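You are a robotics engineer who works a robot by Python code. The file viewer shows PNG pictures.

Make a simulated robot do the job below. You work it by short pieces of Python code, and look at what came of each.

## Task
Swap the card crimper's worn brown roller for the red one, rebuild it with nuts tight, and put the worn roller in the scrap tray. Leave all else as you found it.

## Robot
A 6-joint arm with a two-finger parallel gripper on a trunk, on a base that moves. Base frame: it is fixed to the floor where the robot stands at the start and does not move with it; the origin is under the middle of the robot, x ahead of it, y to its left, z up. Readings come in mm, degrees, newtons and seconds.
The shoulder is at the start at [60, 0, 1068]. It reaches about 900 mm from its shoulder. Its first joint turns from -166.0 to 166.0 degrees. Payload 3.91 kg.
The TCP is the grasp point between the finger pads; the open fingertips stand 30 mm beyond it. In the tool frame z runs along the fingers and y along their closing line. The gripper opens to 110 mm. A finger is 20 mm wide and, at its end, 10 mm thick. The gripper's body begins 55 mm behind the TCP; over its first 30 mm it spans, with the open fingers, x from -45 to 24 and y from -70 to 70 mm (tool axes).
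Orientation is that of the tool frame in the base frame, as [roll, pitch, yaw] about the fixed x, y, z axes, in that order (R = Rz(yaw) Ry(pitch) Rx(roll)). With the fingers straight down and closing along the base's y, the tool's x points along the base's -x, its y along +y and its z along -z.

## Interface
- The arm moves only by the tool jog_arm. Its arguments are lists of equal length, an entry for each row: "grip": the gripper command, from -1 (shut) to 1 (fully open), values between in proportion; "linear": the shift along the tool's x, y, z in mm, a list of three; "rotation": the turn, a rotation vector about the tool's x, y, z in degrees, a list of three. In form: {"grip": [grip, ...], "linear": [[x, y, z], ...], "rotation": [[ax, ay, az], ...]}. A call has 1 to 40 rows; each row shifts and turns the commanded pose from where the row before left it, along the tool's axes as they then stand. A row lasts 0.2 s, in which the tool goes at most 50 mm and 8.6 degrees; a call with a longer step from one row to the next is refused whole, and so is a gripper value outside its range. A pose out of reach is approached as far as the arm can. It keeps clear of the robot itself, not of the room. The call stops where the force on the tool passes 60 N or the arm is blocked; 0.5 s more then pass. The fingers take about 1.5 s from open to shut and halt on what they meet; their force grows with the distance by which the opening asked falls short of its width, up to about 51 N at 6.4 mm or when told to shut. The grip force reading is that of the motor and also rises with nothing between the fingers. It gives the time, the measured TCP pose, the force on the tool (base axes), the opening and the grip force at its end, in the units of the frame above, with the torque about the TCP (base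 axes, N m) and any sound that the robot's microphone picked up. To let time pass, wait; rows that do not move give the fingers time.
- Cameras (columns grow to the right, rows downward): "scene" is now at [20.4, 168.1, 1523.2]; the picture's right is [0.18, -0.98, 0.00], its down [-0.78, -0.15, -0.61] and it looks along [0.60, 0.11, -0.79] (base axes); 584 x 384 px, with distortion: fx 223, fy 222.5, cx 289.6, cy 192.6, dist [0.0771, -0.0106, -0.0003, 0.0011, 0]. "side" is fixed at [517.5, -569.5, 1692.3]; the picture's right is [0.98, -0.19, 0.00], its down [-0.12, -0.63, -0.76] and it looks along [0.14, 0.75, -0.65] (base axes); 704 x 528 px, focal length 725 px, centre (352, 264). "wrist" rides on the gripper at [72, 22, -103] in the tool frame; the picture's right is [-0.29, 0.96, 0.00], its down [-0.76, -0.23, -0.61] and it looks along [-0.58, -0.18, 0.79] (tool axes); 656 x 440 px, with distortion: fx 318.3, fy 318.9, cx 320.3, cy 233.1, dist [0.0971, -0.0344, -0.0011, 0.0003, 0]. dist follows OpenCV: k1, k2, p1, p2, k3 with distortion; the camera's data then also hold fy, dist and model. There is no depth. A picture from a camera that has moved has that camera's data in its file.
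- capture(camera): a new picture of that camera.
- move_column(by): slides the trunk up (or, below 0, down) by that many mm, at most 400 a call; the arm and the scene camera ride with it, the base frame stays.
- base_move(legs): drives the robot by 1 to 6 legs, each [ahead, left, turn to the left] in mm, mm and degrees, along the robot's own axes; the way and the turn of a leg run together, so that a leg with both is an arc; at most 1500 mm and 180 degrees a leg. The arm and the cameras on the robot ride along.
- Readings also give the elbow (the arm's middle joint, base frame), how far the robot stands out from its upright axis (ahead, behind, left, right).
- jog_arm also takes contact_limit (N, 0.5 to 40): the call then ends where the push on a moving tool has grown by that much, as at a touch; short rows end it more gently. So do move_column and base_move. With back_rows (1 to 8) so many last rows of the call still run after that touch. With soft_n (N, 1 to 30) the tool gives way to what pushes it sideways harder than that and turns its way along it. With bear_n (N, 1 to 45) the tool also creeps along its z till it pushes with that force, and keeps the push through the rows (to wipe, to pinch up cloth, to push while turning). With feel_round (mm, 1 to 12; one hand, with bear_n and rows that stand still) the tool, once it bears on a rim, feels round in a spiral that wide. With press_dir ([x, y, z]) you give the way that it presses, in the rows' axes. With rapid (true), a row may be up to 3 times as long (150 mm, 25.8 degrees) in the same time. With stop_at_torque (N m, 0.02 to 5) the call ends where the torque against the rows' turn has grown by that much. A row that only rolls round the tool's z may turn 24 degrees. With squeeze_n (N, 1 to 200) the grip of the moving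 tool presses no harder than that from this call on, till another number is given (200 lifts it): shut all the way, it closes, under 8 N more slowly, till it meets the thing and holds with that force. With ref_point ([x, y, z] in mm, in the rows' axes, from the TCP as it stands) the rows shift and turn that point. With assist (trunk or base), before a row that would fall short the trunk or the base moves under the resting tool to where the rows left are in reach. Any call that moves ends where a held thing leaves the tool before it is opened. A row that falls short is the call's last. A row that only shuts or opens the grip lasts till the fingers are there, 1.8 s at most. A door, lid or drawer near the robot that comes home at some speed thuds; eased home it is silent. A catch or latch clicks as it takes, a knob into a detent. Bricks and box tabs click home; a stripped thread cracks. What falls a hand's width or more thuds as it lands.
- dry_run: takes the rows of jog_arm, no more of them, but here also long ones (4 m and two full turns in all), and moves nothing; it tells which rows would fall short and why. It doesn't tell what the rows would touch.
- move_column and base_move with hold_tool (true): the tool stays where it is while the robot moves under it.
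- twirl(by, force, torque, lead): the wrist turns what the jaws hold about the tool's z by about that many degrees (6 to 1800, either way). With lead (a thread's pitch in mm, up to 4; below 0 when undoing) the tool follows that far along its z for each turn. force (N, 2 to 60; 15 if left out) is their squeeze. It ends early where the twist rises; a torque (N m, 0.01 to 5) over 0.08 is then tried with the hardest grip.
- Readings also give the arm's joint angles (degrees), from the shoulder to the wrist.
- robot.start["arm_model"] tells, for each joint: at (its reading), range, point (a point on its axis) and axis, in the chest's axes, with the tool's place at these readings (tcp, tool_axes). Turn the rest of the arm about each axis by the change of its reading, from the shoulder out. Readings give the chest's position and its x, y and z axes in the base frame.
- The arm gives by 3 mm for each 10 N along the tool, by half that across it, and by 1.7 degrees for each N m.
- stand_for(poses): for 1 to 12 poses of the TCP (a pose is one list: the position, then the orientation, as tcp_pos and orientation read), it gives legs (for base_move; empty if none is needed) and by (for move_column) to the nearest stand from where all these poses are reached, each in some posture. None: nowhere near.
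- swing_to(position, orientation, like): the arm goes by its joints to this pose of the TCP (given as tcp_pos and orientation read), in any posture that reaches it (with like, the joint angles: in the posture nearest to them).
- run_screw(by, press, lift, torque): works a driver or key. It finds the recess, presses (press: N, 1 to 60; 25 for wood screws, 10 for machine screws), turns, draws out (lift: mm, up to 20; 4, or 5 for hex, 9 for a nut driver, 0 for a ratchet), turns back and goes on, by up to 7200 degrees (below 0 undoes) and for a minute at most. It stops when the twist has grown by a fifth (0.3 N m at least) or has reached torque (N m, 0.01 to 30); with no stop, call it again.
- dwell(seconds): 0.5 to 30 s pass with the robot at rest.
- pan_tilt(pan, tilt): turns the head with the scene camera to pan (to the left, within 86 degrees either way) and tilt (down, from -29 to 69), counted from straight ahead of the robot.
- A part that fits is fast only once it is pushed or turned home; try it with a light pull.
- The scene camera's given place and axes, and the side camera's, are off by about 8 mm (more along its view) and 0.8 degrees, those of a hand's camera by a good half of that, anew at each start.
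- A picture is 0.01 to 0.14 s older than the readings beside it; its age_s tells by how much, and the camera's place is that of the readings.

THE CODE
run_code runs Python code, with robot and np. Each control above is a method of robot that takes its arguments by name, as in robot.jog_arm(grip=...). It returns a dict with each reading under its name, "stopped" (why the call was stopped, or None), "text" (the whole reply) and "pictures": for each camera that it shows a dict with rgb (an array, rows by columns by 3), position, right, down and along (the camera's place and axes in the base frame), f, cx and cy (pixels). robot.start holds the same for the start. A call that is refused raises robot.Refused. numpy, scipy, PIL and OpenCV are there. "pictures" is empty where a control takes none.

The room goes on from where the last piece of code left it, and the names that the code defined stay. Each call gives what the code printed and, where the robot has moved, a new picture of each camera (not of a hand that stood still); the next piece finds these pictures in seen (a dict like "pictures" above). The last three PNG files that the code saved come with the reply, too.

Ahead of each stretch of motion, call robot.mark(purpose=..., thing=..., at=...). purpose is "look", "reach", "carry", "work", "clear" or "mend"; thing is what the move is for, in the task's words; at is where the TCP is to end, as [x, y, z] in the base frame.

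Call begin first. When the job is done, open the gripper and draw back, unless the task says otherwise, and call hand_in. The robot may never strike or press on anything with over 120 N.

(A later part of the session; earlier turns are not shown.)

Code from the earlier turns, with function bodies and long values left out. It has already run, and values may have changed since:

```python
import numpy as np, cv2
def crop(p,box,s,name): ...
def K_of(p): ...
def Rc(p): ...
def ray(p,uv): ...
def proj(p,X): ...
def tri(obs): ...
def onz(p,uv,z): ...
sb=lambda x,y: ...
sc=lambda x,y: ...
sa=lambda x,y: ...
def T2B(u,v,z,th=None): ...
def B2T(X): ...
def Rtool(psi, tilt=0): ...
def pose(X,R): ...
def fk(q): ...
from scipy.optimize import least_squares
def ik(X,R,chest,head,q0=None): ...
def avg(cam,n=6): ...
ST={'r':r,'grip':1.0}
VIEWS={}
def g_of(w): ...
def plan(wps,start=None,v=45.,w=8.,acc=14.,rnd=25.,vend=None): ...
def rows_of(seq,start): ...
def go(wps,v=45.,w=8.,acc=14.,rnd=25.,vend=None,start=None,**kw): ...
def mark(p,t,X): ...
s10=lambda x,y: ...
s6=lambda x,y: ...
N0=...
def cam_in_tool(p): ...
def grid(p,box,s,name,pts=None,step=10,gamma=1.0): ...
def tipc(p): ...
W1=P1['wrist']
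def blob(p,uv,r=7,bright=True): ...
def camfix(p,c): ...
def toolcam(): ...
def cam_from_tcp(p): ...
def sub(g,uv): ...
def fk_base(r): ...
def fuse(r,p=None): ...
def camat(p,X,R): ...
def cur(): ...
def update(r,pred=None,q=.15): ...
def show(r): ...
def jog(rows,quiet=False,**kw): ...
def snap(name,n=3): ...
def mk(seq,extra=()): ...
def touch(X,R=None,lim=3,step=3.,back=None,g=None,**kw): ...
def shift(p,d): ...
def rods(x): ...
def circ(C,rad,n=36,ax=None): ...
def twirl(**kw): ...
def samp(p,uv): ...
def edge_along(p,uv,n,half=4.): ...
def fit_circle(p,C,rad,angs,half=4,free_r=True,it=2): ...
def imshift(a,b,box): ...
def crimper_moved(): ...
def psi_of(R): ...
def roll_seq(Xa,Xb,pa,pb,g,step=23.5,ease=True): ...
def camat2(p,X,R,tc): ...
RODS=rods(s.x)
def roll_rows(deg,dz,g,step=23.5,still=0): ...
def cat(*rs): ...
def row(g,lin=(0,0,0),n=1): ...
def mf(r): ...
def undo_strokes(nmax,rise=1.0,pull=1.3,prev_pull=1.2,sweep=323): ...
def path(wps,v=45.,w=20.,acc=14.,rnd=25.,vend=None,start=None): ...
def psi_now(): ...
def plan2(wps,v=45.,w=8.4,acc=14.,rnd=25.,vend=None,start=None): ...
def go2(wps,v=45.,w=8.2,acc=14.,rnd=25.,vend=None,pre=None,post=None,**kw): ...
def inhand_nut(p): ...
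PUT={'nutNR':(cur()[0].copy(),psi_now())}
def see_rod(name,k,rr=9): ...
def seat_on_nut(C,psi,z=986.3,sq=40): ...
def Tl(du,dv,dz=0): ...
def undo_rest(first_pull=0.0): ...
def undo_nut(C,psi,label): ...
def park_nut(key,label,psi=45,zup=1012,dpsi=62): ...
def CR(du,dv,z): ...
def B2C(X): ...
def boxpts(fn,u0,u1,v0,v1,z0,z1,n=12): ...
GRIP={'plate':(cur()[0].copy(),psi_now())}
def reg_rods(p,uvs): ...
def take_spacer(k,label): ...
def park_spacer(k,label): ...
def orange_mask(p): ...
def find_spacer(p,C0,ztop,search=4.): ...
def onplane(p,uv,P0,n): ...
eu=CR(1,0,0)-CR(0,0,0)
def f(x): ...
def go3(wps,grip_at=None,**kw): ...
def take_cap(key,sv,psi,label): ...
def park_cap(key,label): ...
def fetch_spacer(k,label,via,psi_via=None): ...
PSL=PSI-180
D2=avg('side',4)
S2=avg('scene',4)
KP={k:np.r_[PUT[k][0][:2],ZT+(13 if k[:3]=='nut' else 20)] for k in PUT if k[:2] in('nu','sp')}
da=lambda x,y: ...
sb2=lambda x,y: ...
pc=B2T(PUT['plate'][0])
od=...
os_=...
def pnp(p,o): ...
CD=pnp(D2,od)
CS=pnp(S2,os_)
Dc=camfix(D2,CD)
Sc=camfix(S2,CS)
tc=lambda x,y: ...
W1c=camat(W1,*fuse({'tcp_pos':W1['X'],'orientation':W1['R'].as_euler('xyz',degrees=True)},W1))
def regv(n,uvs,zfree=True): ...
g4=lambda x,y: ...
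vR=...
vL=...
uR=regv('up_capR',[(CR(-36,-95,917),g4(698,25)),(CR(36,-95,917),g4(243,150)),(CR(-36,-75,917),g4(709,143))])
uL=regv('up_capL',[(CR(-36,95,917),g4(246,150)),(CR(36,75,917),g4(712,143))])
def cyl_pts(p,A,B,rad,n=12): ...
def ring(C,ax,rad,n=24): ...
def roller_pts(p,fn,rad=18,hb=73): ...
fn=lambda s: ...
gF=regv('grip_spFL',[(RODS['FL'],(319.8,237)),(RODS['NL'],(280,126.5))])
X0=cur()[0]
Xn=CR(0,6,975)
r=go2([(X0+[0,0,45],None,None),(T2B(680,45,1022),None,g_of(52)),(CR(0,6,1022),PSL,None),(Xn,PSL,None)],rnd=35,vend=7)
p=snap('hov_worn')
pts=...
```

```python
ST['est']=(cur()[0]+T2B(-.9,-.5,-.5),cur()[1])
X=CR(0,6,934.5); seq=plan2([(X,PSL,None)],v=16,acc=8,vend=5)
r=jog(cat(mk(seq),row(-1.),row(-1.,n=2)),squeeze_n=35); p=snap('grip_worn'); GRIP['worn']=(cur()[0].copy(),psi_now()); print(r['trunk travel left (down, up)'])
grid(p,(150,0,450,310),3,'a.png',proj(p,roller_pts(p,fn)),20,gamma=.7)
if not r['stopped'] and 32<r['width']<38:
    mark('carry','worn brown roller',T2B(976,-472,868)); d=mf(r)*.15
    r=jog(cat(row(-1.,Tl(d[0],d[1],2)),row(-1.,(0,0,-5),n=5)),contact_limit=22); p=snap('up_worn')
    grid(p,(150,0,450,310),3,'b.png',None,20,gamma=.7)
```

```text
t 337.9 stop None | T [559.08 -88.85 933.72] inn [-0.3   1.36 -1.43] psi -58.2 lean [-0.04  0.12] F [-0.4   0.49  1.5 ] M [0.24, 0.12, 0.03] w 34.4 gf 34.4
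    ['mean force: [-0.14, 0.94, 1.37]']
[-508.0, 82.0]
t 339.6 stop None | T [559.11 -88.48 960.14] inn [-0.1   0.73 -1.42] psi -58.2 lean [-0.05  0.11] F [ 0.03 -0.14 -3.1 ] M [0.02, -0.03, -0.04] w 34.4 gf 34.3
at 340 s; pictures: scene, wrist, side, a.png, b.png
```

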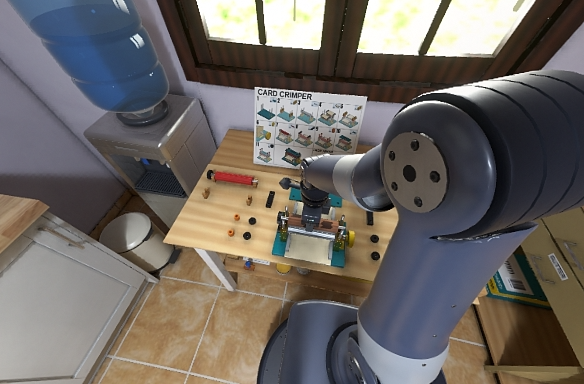

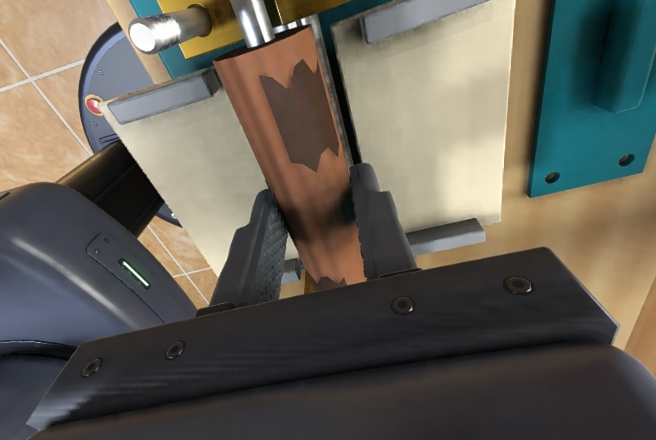

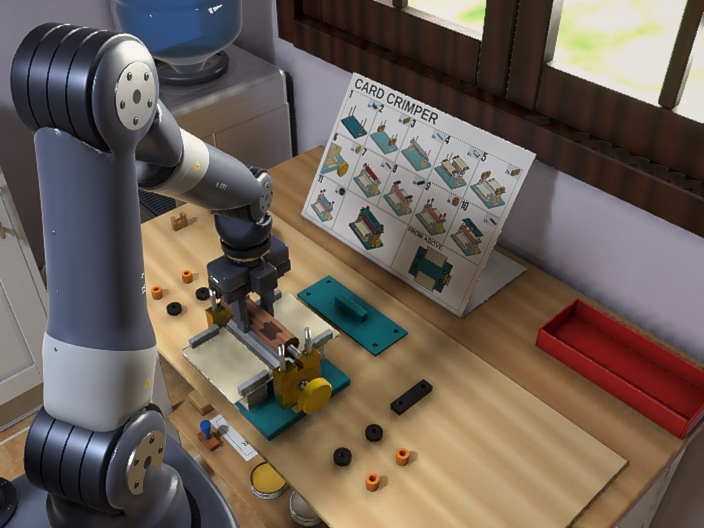

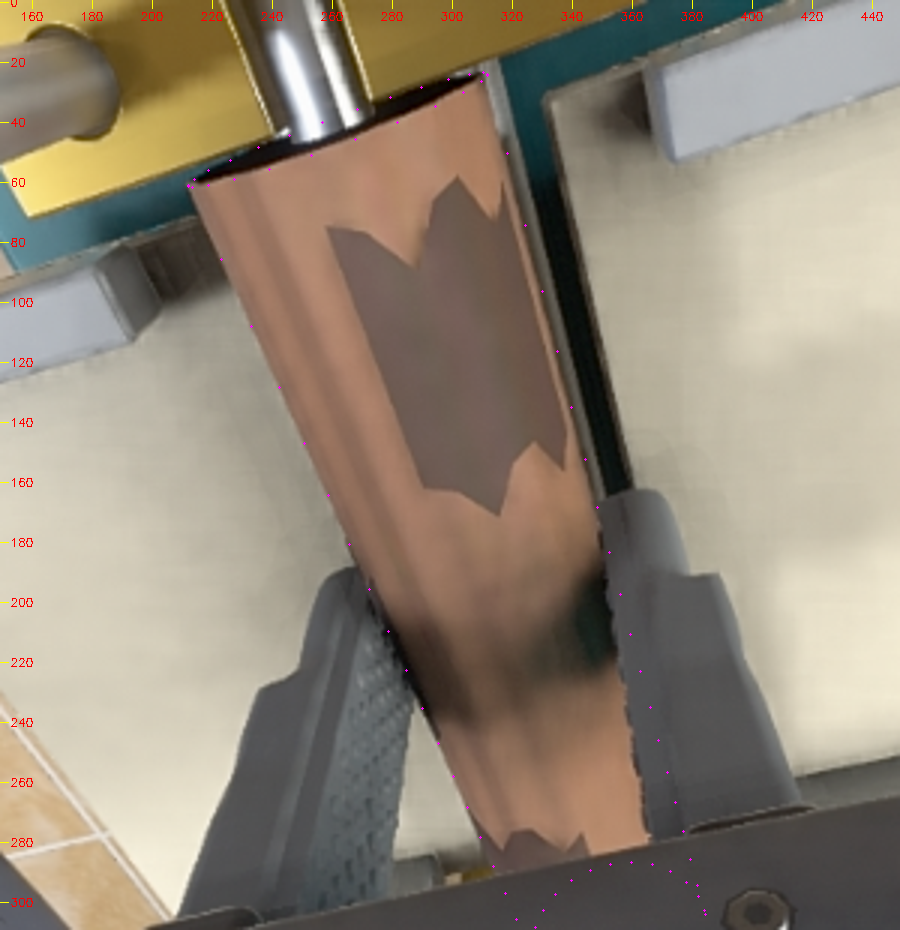

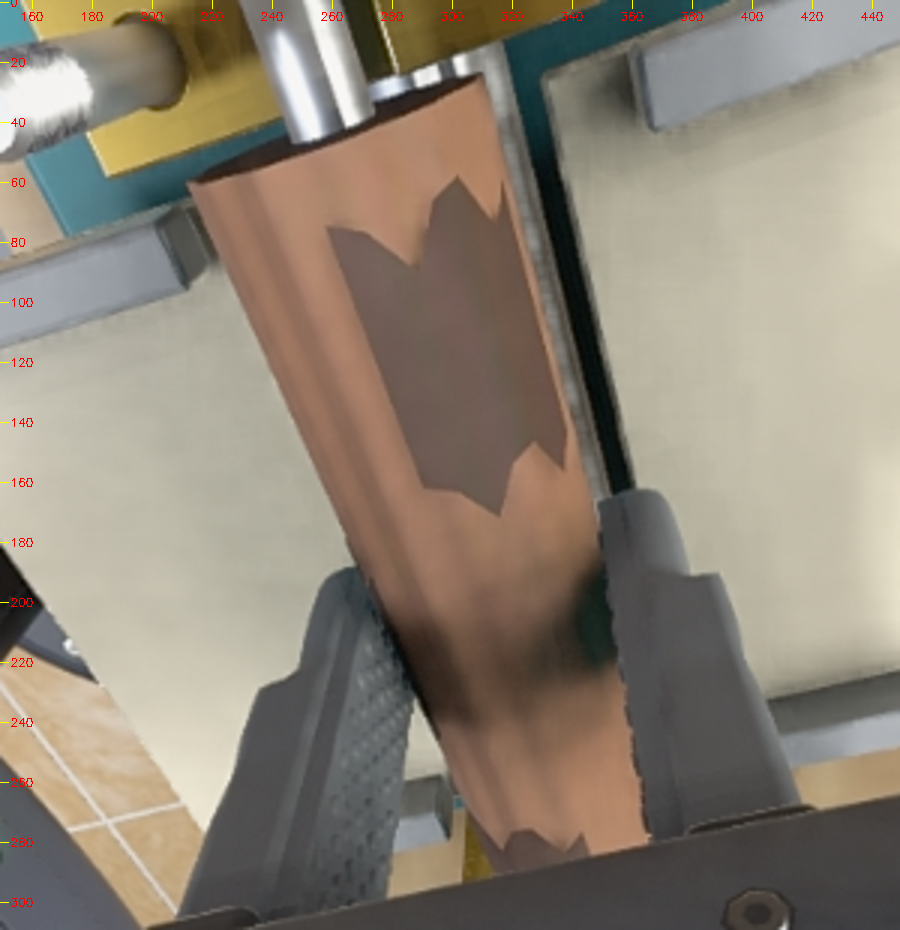

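```python
X0=cur()[0]; TT=28.
wps=[(X0+[0,0,72],None,None,0.),(T2B(790,-400,1005),None,None,17.),(T2B(968,-471,925),PSL-.5,None,TT),(T2B(974,-471,903),PSL-.5,None,TT)]
seq=plan2(wps,rnd=45,acc=10,vend=7); rows=mk(seq); print(len(seq))
rows2=mk(seq+[(T2B(975,-471,862),seq[-1][1],-1.)])
dr=robot.dry_run(**rows2); print(dr['text'])
```

```text
20
every row is in reach
at 340 s; pictures: scene, wrist, side
```

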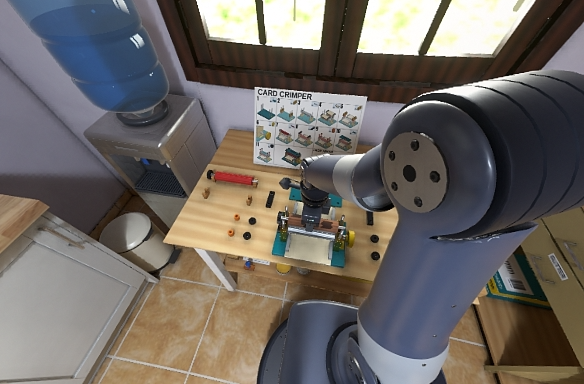

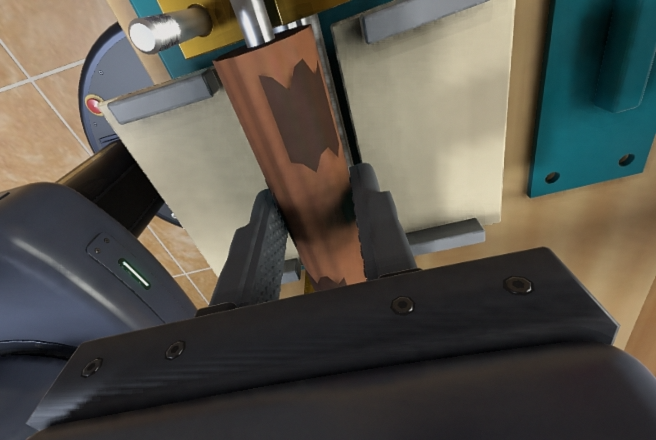

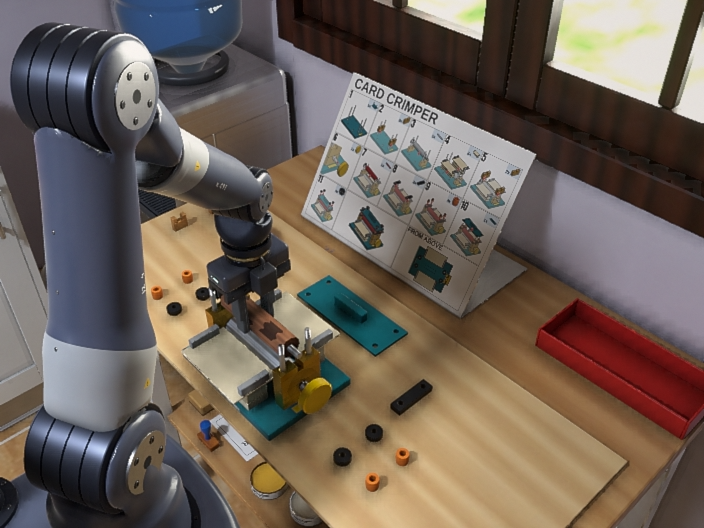

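```python
wps[0]=(X0+[0,0,85],None,None,0.)
r=go2(wps,rnd=35,acc=10,vend=7); print(r['joint angles'])
p=snap('tray1'); d=avg('side',3); crop(d,(480,230,704,460),5,'a.png')
tp=boxpts(T2B,921,1035,-609,-350,823,860,25)
grid(p,(0,0,656,330),2,'b.png',proj(p,tp),40,gamma=.6)
```

```text
t 344.8 stop None | T [ 971.53 -471.87  902.63] inn [-2.47 -0.87 -0.37] psi -58.8 lean [26.85  0.05] F [-0.81  0.98 -2.9 ] M [-0.04, 0.01, -0.02] w 34.4 gf 34.5
[19.7, 74.6, 0.0, 29.2, 12.0, 50.3, 65.4]
at 345 s; pictures: scene, wrist, side, a.png, b.png
```

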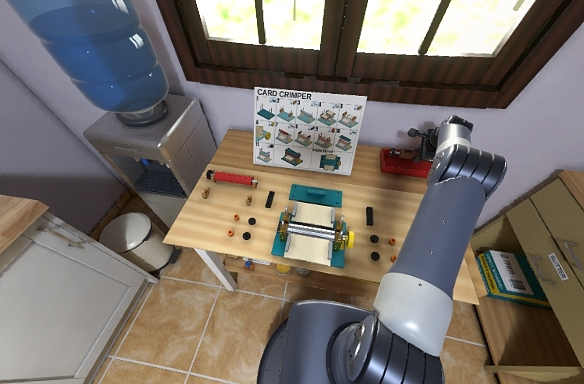

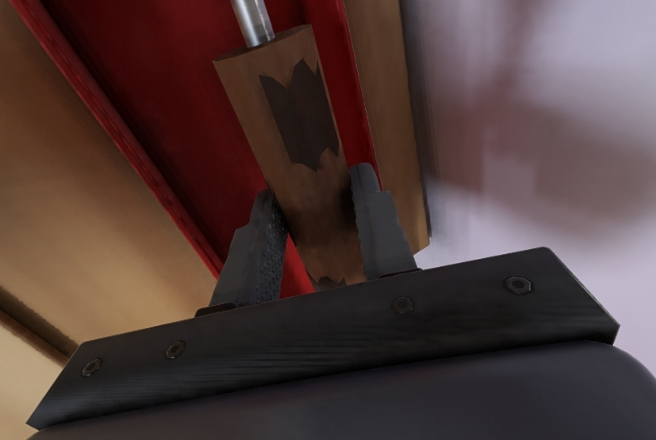

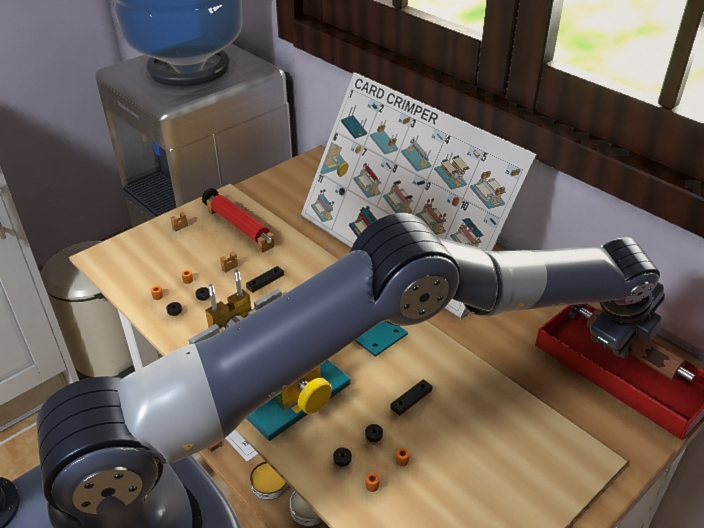

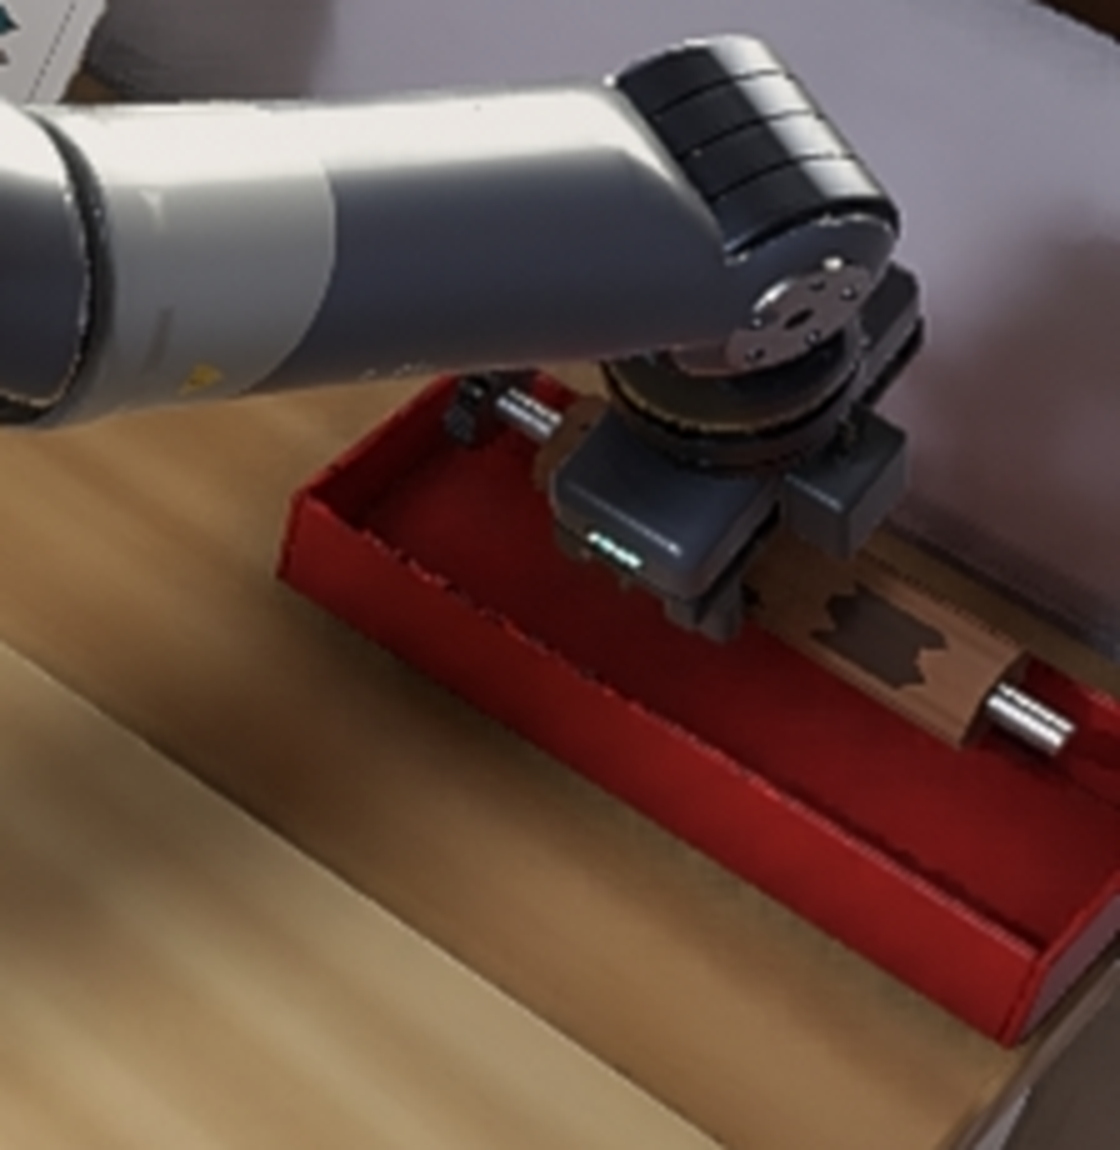

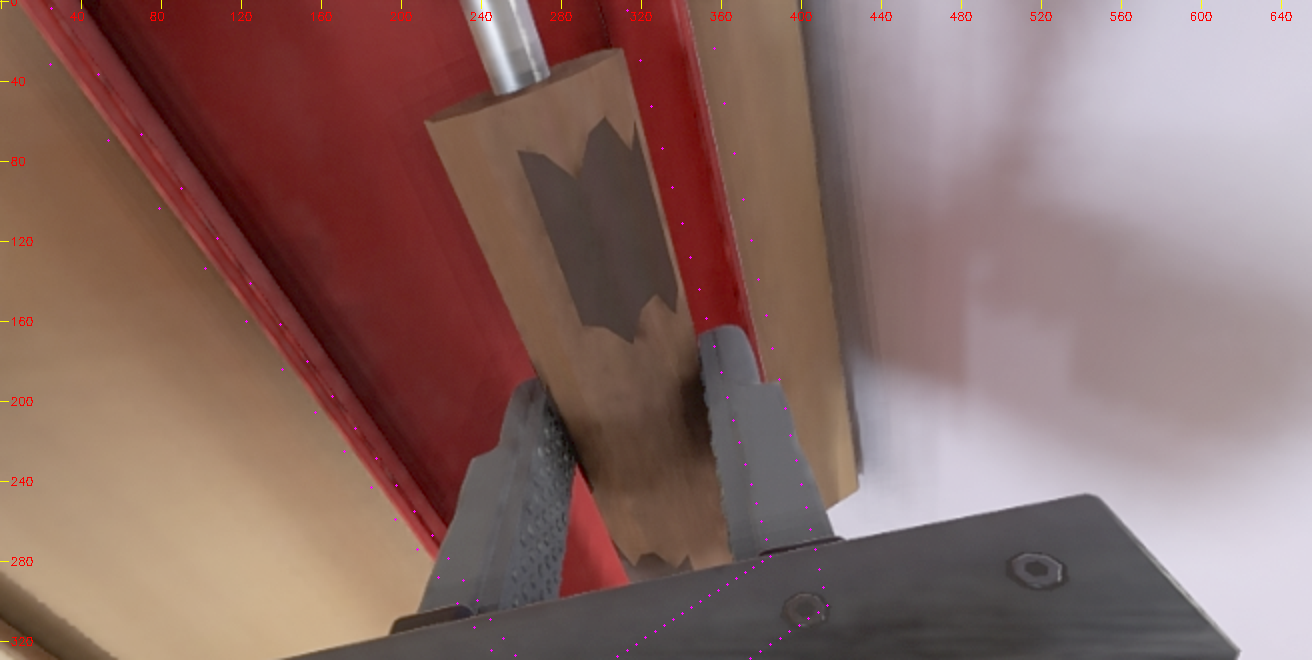

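```python
r=go2([(T2B(974.5,-473,880),None,None,TT)],v=10,acc=6,contact_limit=6) if False else touch(T2B(974.5,-473,858),lim=4,step=4.)
p=snap('tray2'); d=avg('side',3); crop(d,(480,230,704,460),5,'a.png'); print(r['joint angles'])
```

```text
t 347.8 stop stopped in row 12: the force on the tool changed by as much as was asked; the commanded pose now lies on the row's line, as far along as the tool got | T [ 974.7  -472.13  864.22] inn None psi -58.7 lean [26.8   0.08] F [-0.27  0.52 -1.9 ] M [-0.03, 0.02, 0.0] w 34.4 gf 34.9
    ["stopped in row 12: the force on the tool changed by as much as was asked; the commanded pose now lies on the row's line, as far along as the tool got"]
[19.6, 78.8, 0.0, 27.2, 12.4, 48.1, 64.9]
at 348 s; pictures: scene, wrist, side, a.png
```

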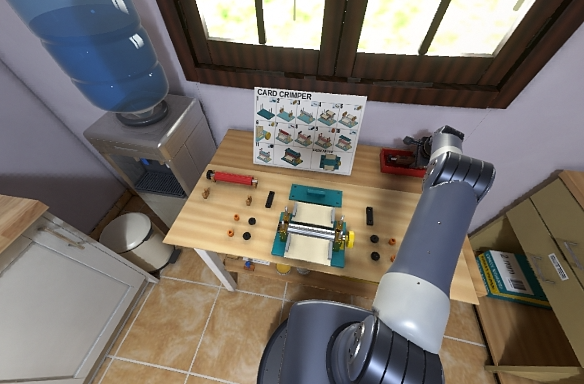

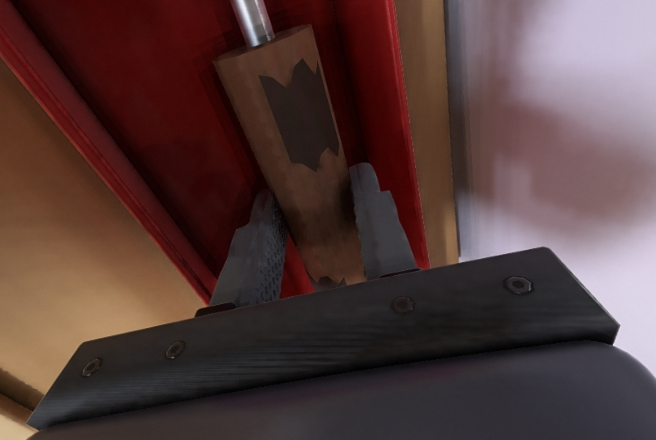

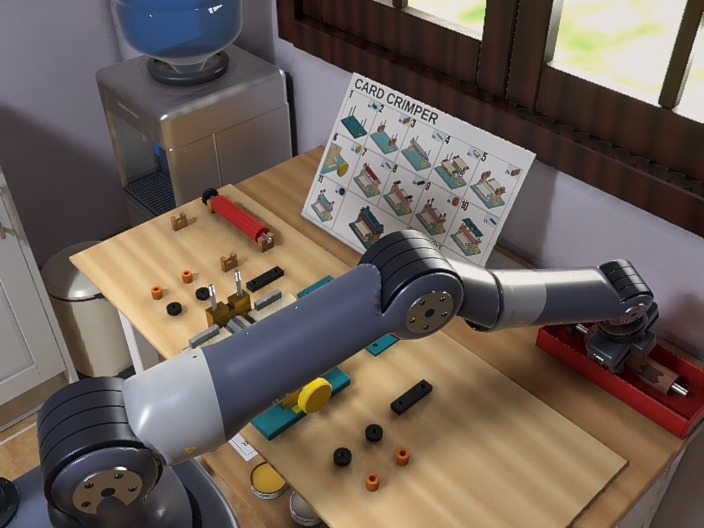

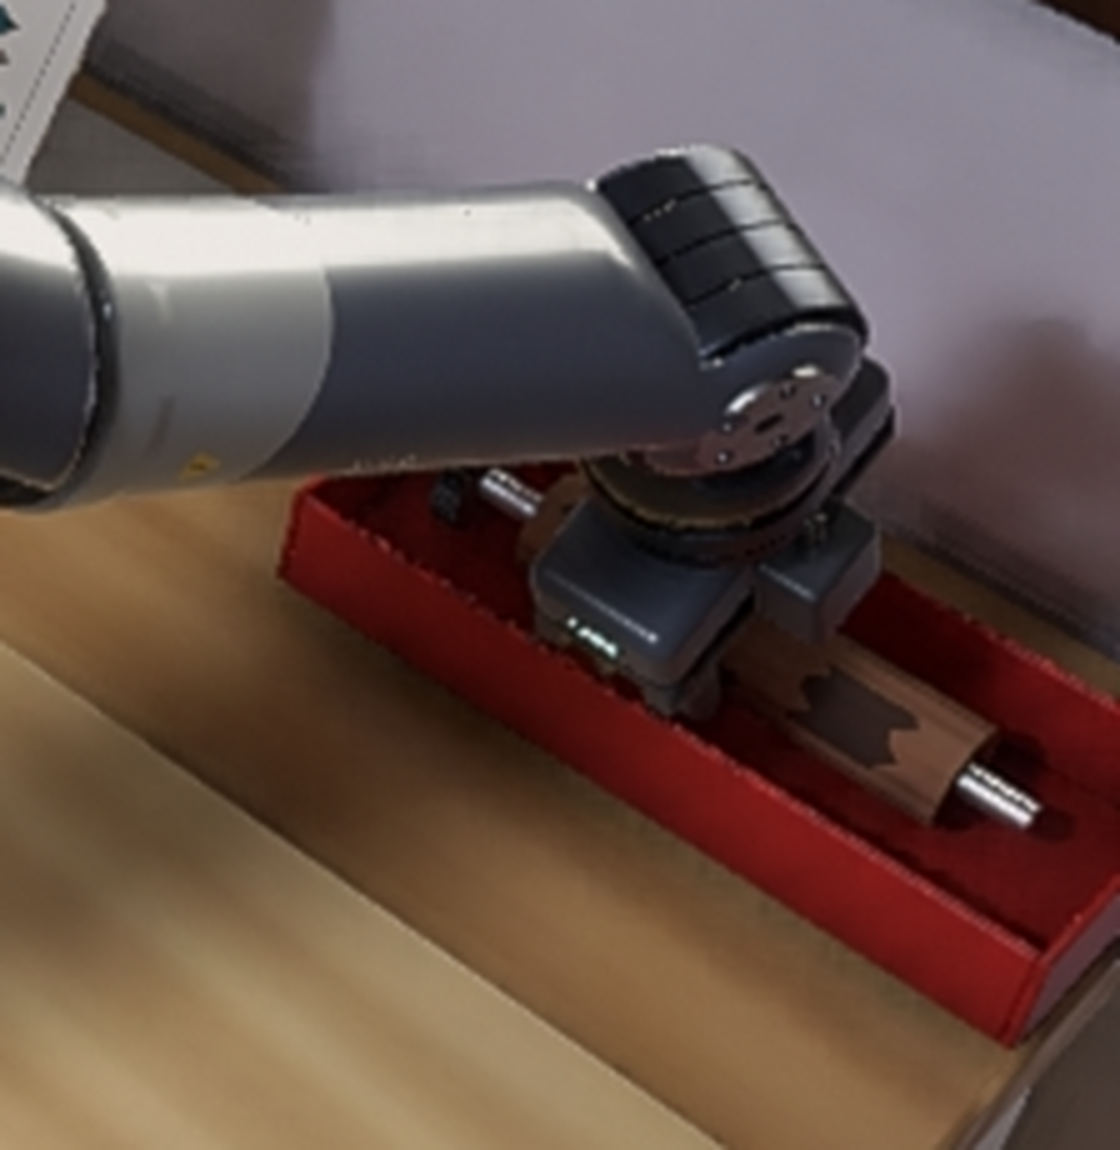

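```python
X0,R0=cur(); mark('clear','worn brown roller',X0+R0.apply([0,2,-50]))
r=jog(cat(row(g_of(43)),row(g_of(43),(0,2,-4)),row(g_of(43),(0,0,-14))))
TR=15.
def tcp_for(C,t,d=24.): return C+d*T2B(-np.sin(np.radians(t)),0,np.cos(np.radians(t)))
RED=T2B(753,245,853.5)
X0,R0=cur(); mark('reach','red roller',tcp_for(RED,TR))
r=go2([(X0+R0.apply([0,0,-50]),None,None,TT),(T2B(790,-340,975),PSL,g_of(54),20.),(tcp_for(RED,TR,115)+T2B(0,-15,0),PSL,None,TR),(tcp_for(RED,TR,72),PSL,None,TR)],rnd=60,acc=14,vend=7); print(r['joint angles'])
p=snap('hov_red'); fr=lambda s:T2B(753,239+s,853.5)
grid(p,(170,0,450,310),3.5,'a.png',proj(p,roller_pts(p,fr)),20,gamma=.7)
```

```text
t 349.1 stop None | T [ 968.19 -472.48  880.7 ] inn [ 0.25 -0.54 -0.68] psi -58.7 lean [26.77  0.1 ] F [ 0.23 -0.38  0.3 ] M [0.03, -0.01, -0.02] w 43.7 gf 0.0
t 354.8 stop None | T [735.33 244.68 922.02] inn [ 1.   -0.33 -1.06] psi -58.5 lean [15.04 -0.13] F [0.76 1.41 0.3 ] M [0.0, 0.01, -0.02] w 54.3 gf 0.1
[-49.0, 69.5, 0.0, 33.0, -12.3, 67.8, 142.9]
at 355 s; pictures: scene, wrist, side, a.png
```

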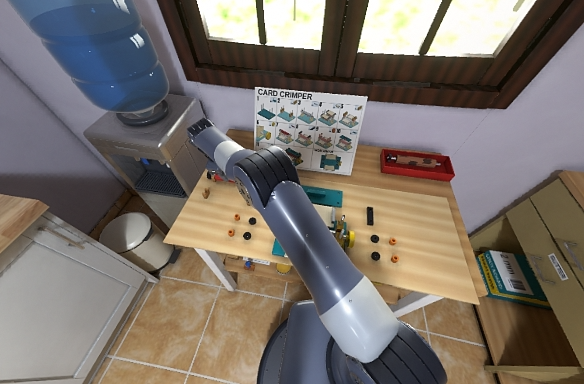

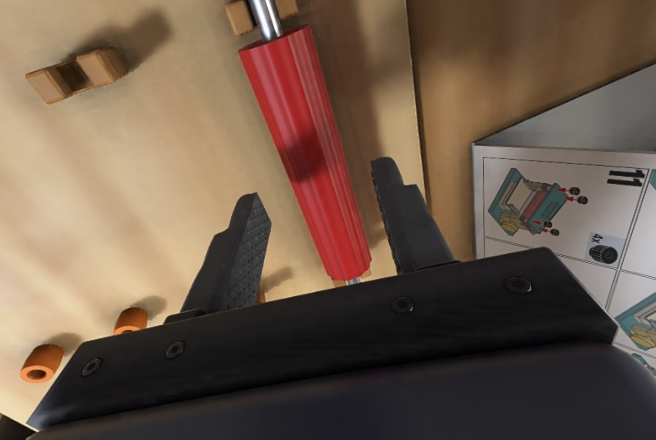

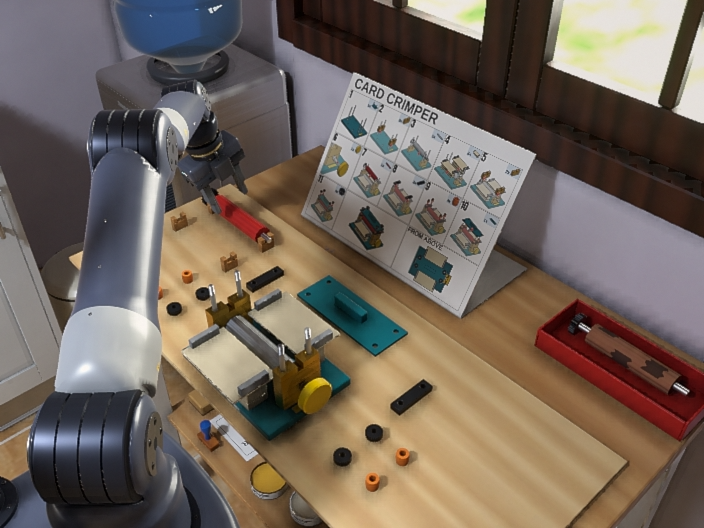

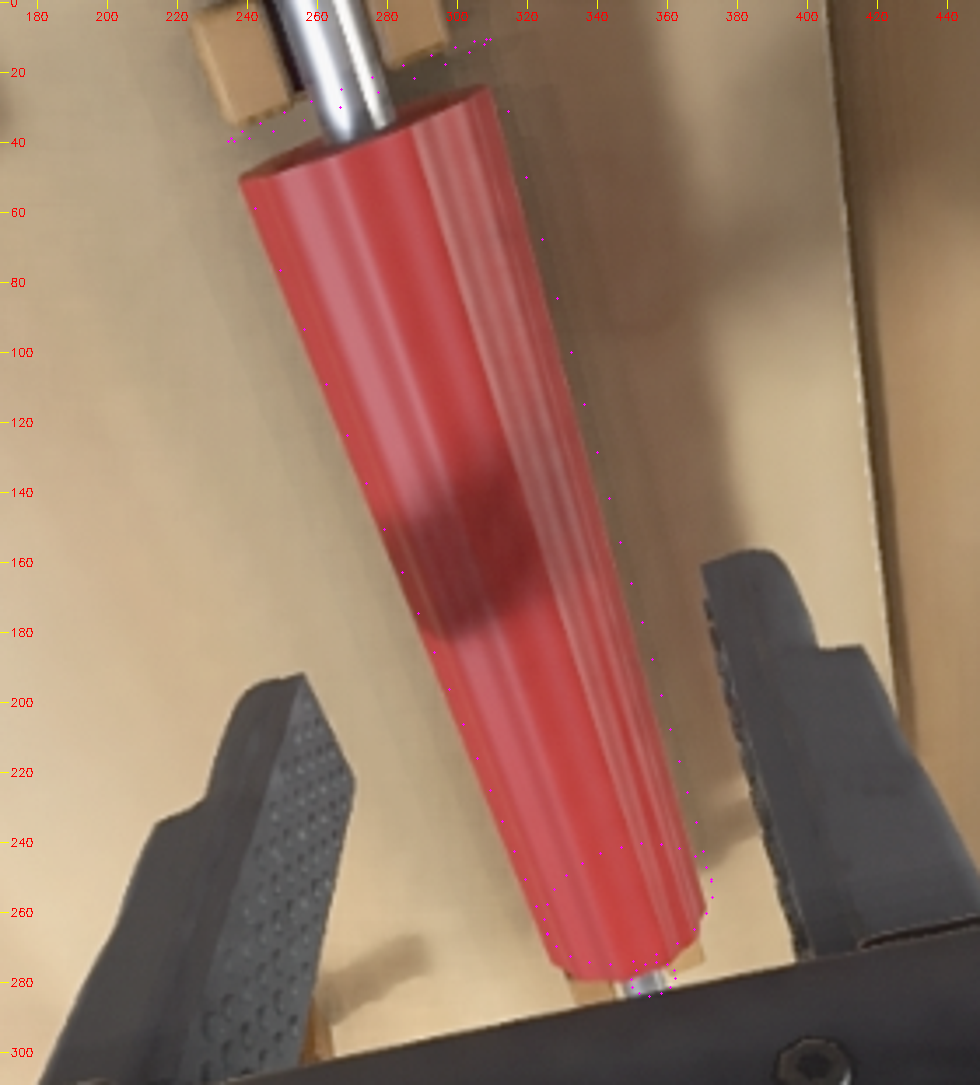

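```python
def fit_model(p,model,x0,sig,half=(8,3,2),thr=8):
    """model(x)-> (points, second points giving the tangent); edge fit in the picture"""
    x=np.array(x0,float); x0=np.array(x0,float)
    for h in half:
        A,B=model(x); ua,ub=proj(p,A),proj(p,B); t=ub-ua; n=np.c_[t[:,1],-t[:,0]]; n/=np.linalg.norm(n,axis=1)[:,None]
        E=[edge_along(p,u,nn,h) for u,nn in zip(ua,n)]; q=np.array([e[0] for e in E]); ok=np.array([e[1]>thr for e in E])&(ua[:,1]>2)&(ua[:,0]>2)
        s=least_squares(lambda y:np.r_[((proj(p,model(y)[0])-q)*n).sum(1)[ok]/.4,(y-x0)/sig],x,loss='soft_l1'); x=s.x
    return x,float(np.median(np.abs(s.fun[:ok.sum()]))*.4),int(ok.sum()),q[ok]
def roller_model(p,frame,s0=-68,s1=68,far=True):
    def m(x):
        C,ax=frame(x); rad,hb=x[-2],x[-1]
        A=cyl_pts(p,C+s0*ax,C+s1*ax,rad,16); B=A+ax*.5
        e1=np.cross(ax,[0,0,1.]);e1/=np.linalg.norm(e1); d=p['position']-C; d-=ax*(d@ax); d/=np.linalg.norm(d); e2=np.cross(ax,d)
        for sg in((1,-1) if far else (1,)):
            an=np.radians(np.linspace(-65,65,12)); P_=C+sg*hb*ax+rad*(np.cos(an)[:,None]*d+np.sin(an)[:,None]*e2); Q=C+sg*hb*ax+rad*(np.cos(an+.02)[:,None]*d+np.sin(an+.02)[:,None]*e2)
            A=np.vstack([A,P_]);B=np.vstack([B,Q])
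        return A,B
    return m
def frameT(x): 
    a=np.radians(x[3]); b=np.radians(x[4]); return T2B(x[0],x[1],x[2]),T2B(-np.sin(a)*np.cos(b),np.cos(a)*np.cos(b),np.sin(b))
hw=VIEWS['hov_worn']
x,e,n,q=fit_model(hw,roller_model(hw,frameT),[559.2,-95.6,910,-.2,0,17.6,73],np.array([2,2,.5,1,.05,1,2])); print('worn',x,e,n)
RW,HB=x[-2:]
x,e,n,q=fit_model(p,roller_model(p,frameT),[752,234,851,0,0,RW,HB],np.array([5,5,5,2,.05,.3,.1])); print('red',x,e,n)
XR=x.copy(); grid(p,(170,0,450,310),3.5,'a.png',q,20,gamma=.7)
```

```text
worn [560.57 -94.7  910.    -0.27   0.01  18.96  73.32] 0.22980466764360485 56
red [751.44 234.58 853.47  -0.43   0.    17.63  73.33] 0.11375623907871071 56
at 355 s; pictures: a.png
```

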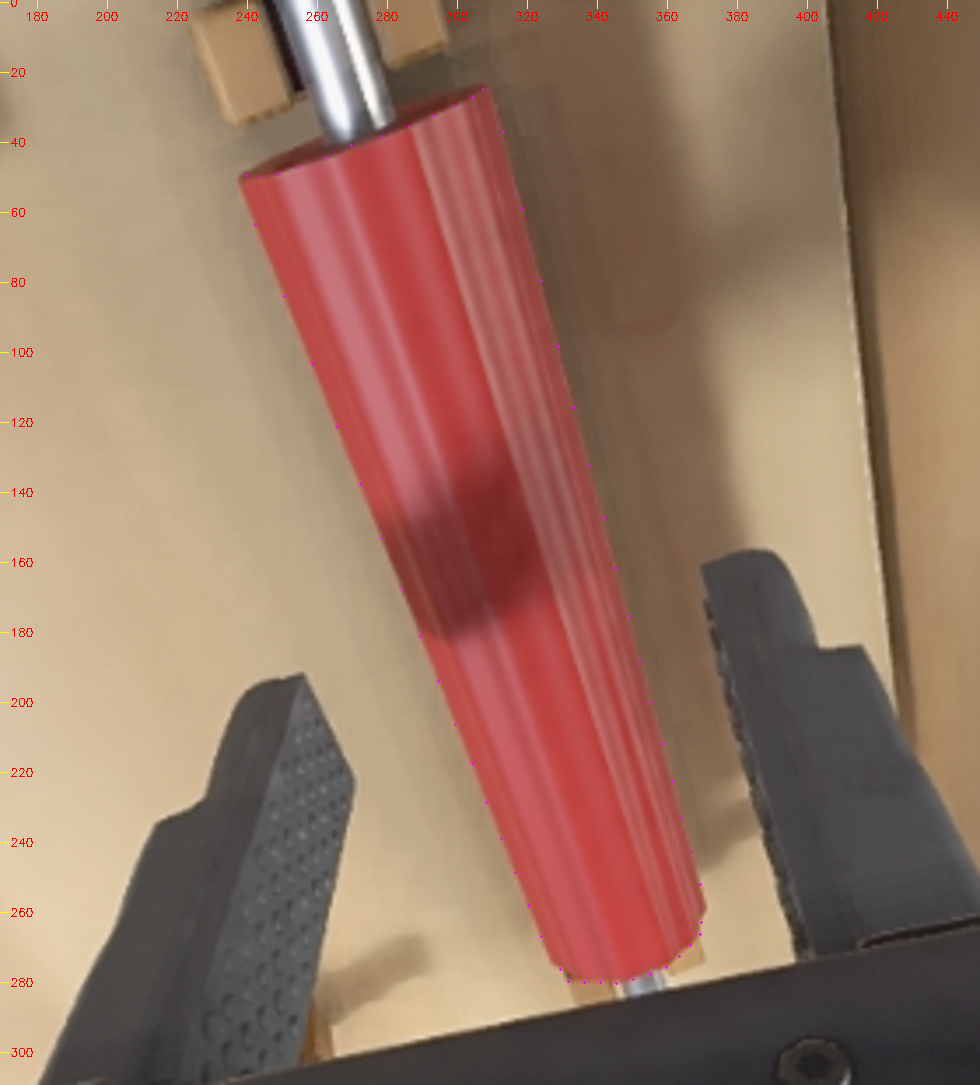

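```python
C=T2B(XR[0],XR[1]+7,XR[2]); X=tcp_for(C,TR,23.5); mark('reach','red roller',X)
seq=plan2([(X,PSL-.1,None,TR)],v=16,acc=8,vend=5)
r=jog(cat(mk(seq),row(-1.),row(-1.,n=2)),squeeze_n=35); p=snap('grip_red')
if not r['stopped'] and 32<r['width']<38:
    mark('carry','red roller',CR(0,7,934)); d=mf(r)*.15
    r=jog(cat(row(-1.,Tl(d[0],d[1],2)),row(-1.,Tl(0,0,5),n=4)),contact_limit=15); p=snap('up_red')
grid(p,(150,0,450,310),3,'b.png',None,20,gamma=.7)
d=avg('side',3); crop(d,(160,130,300,280),7,'a.png')
```

```text
t 357.6 stop None | T [745.64 242.13 875.84] inn [ 0.51  1.02 -0.6 ] psi -58.1 lean [14.77  0.09] F [ 0.16 -0.69  0.4 ] M [0.04, -0.03, 0.01] w 34.8 gf 33.4
    ['mean force: [0.32, -0.74, 0.38]']
t 359.0 stop None | T [745.82 241.68 898.1 ] inn [ 0.49 -0.81  0.66] psi -58.1 lean [14.72  0.11] F [-0.89  0.08 -2.5 ] M [0.0, 0.03, 0.0] w 34.8 gf 32.8
at 359 s; pictures: scene, wrist, side, b.png, a.png
```

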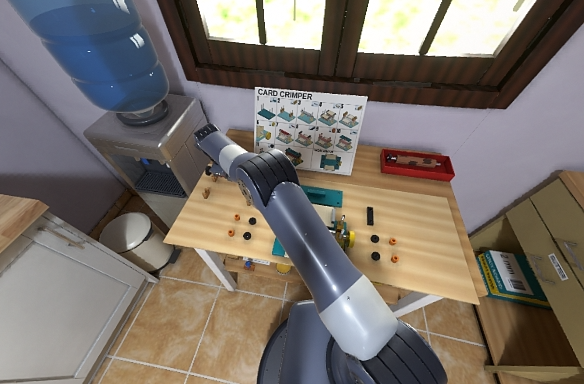

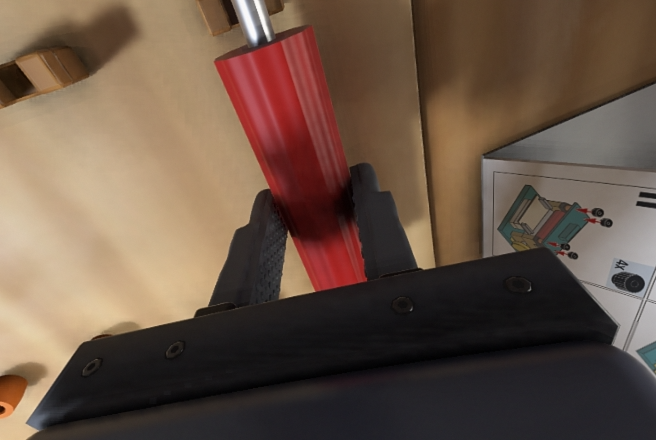

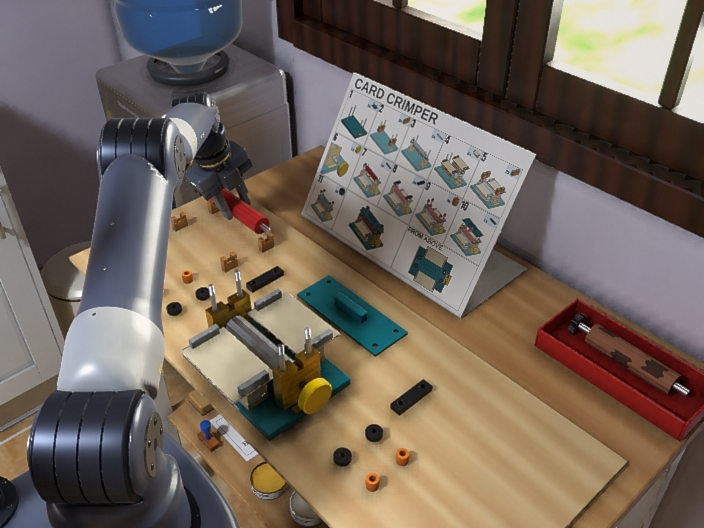

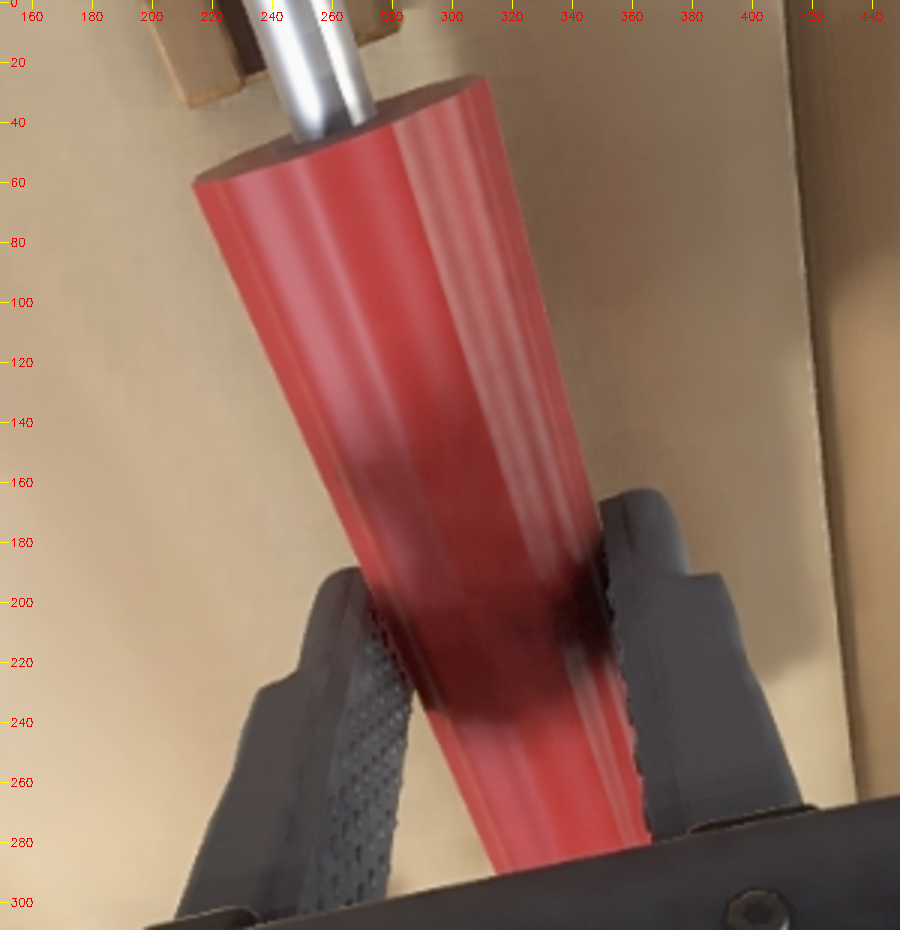

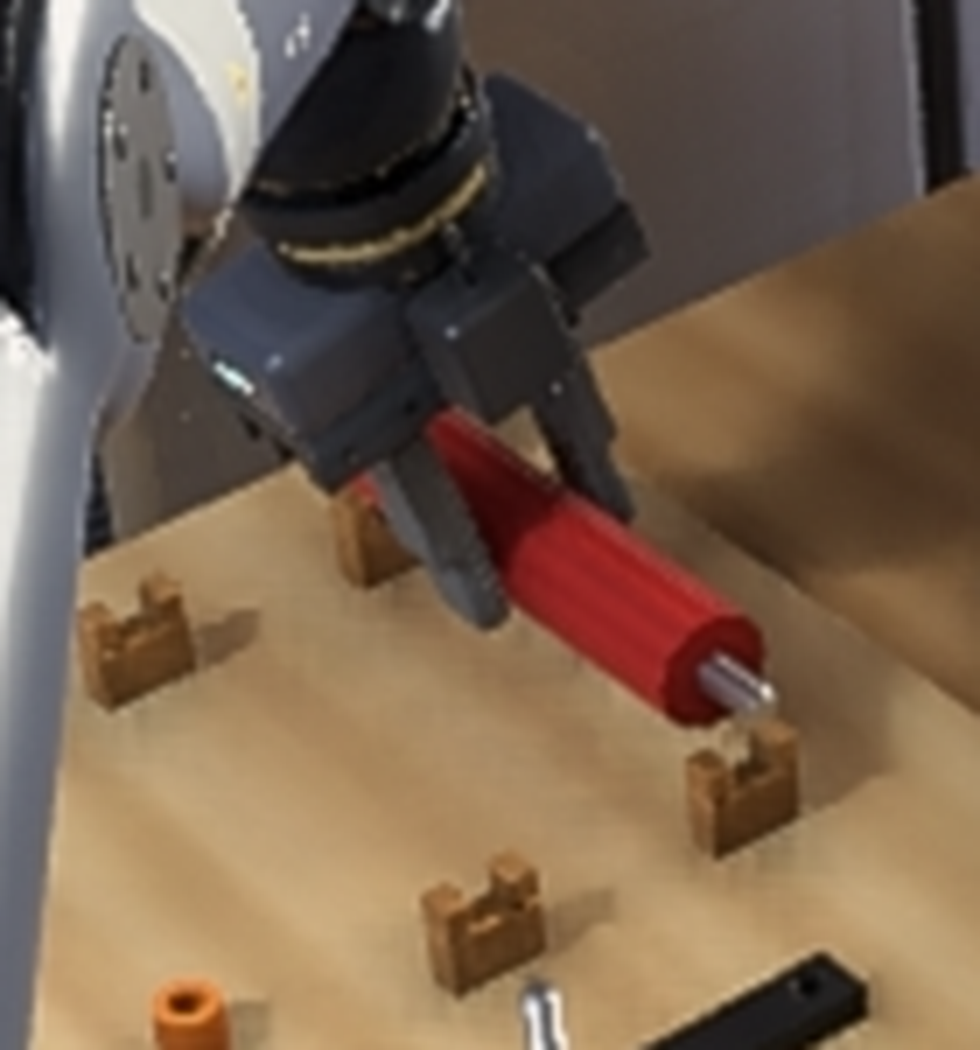

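```python
X0=cur()[0]; Xn=CR(0,7,964)
r=go2([(X0+[0,0,25],None,None,TR),(T2B(715,195,1035),None,None,10.),(CR(0,7,1048),PSL,None,0.),(CR(0,7,1015),PSL,None,0.)],rnd=45,acc=12,vend=10,quiet=True)
p=snap('hov_ins0'); show(r)
pts=np.vstack([boxpts(CR,-36,36,75,95,917,917,15),boxpts(CR,-36,36,-95,-75,917,917,15)]+[circ(RODS[k],3.1,12) for k in RODS])
grid(p,(100,0,520,310),3,'a.png',proj(p,pts),20,gamma=.7)
```

```text
t 363.0 stop None | T [ 559.07  -88.61 1014.52] inn [-0.19 -0.02 -0.52] psi -58.1 lean [0.43 0.05] F [ 0.01 -0.36 -2.3 ] M [-0.01, 0.01, -0.01] w 34.8 gf 33.0
at 363 s; pictures: scene, wrist, side, a.png
```

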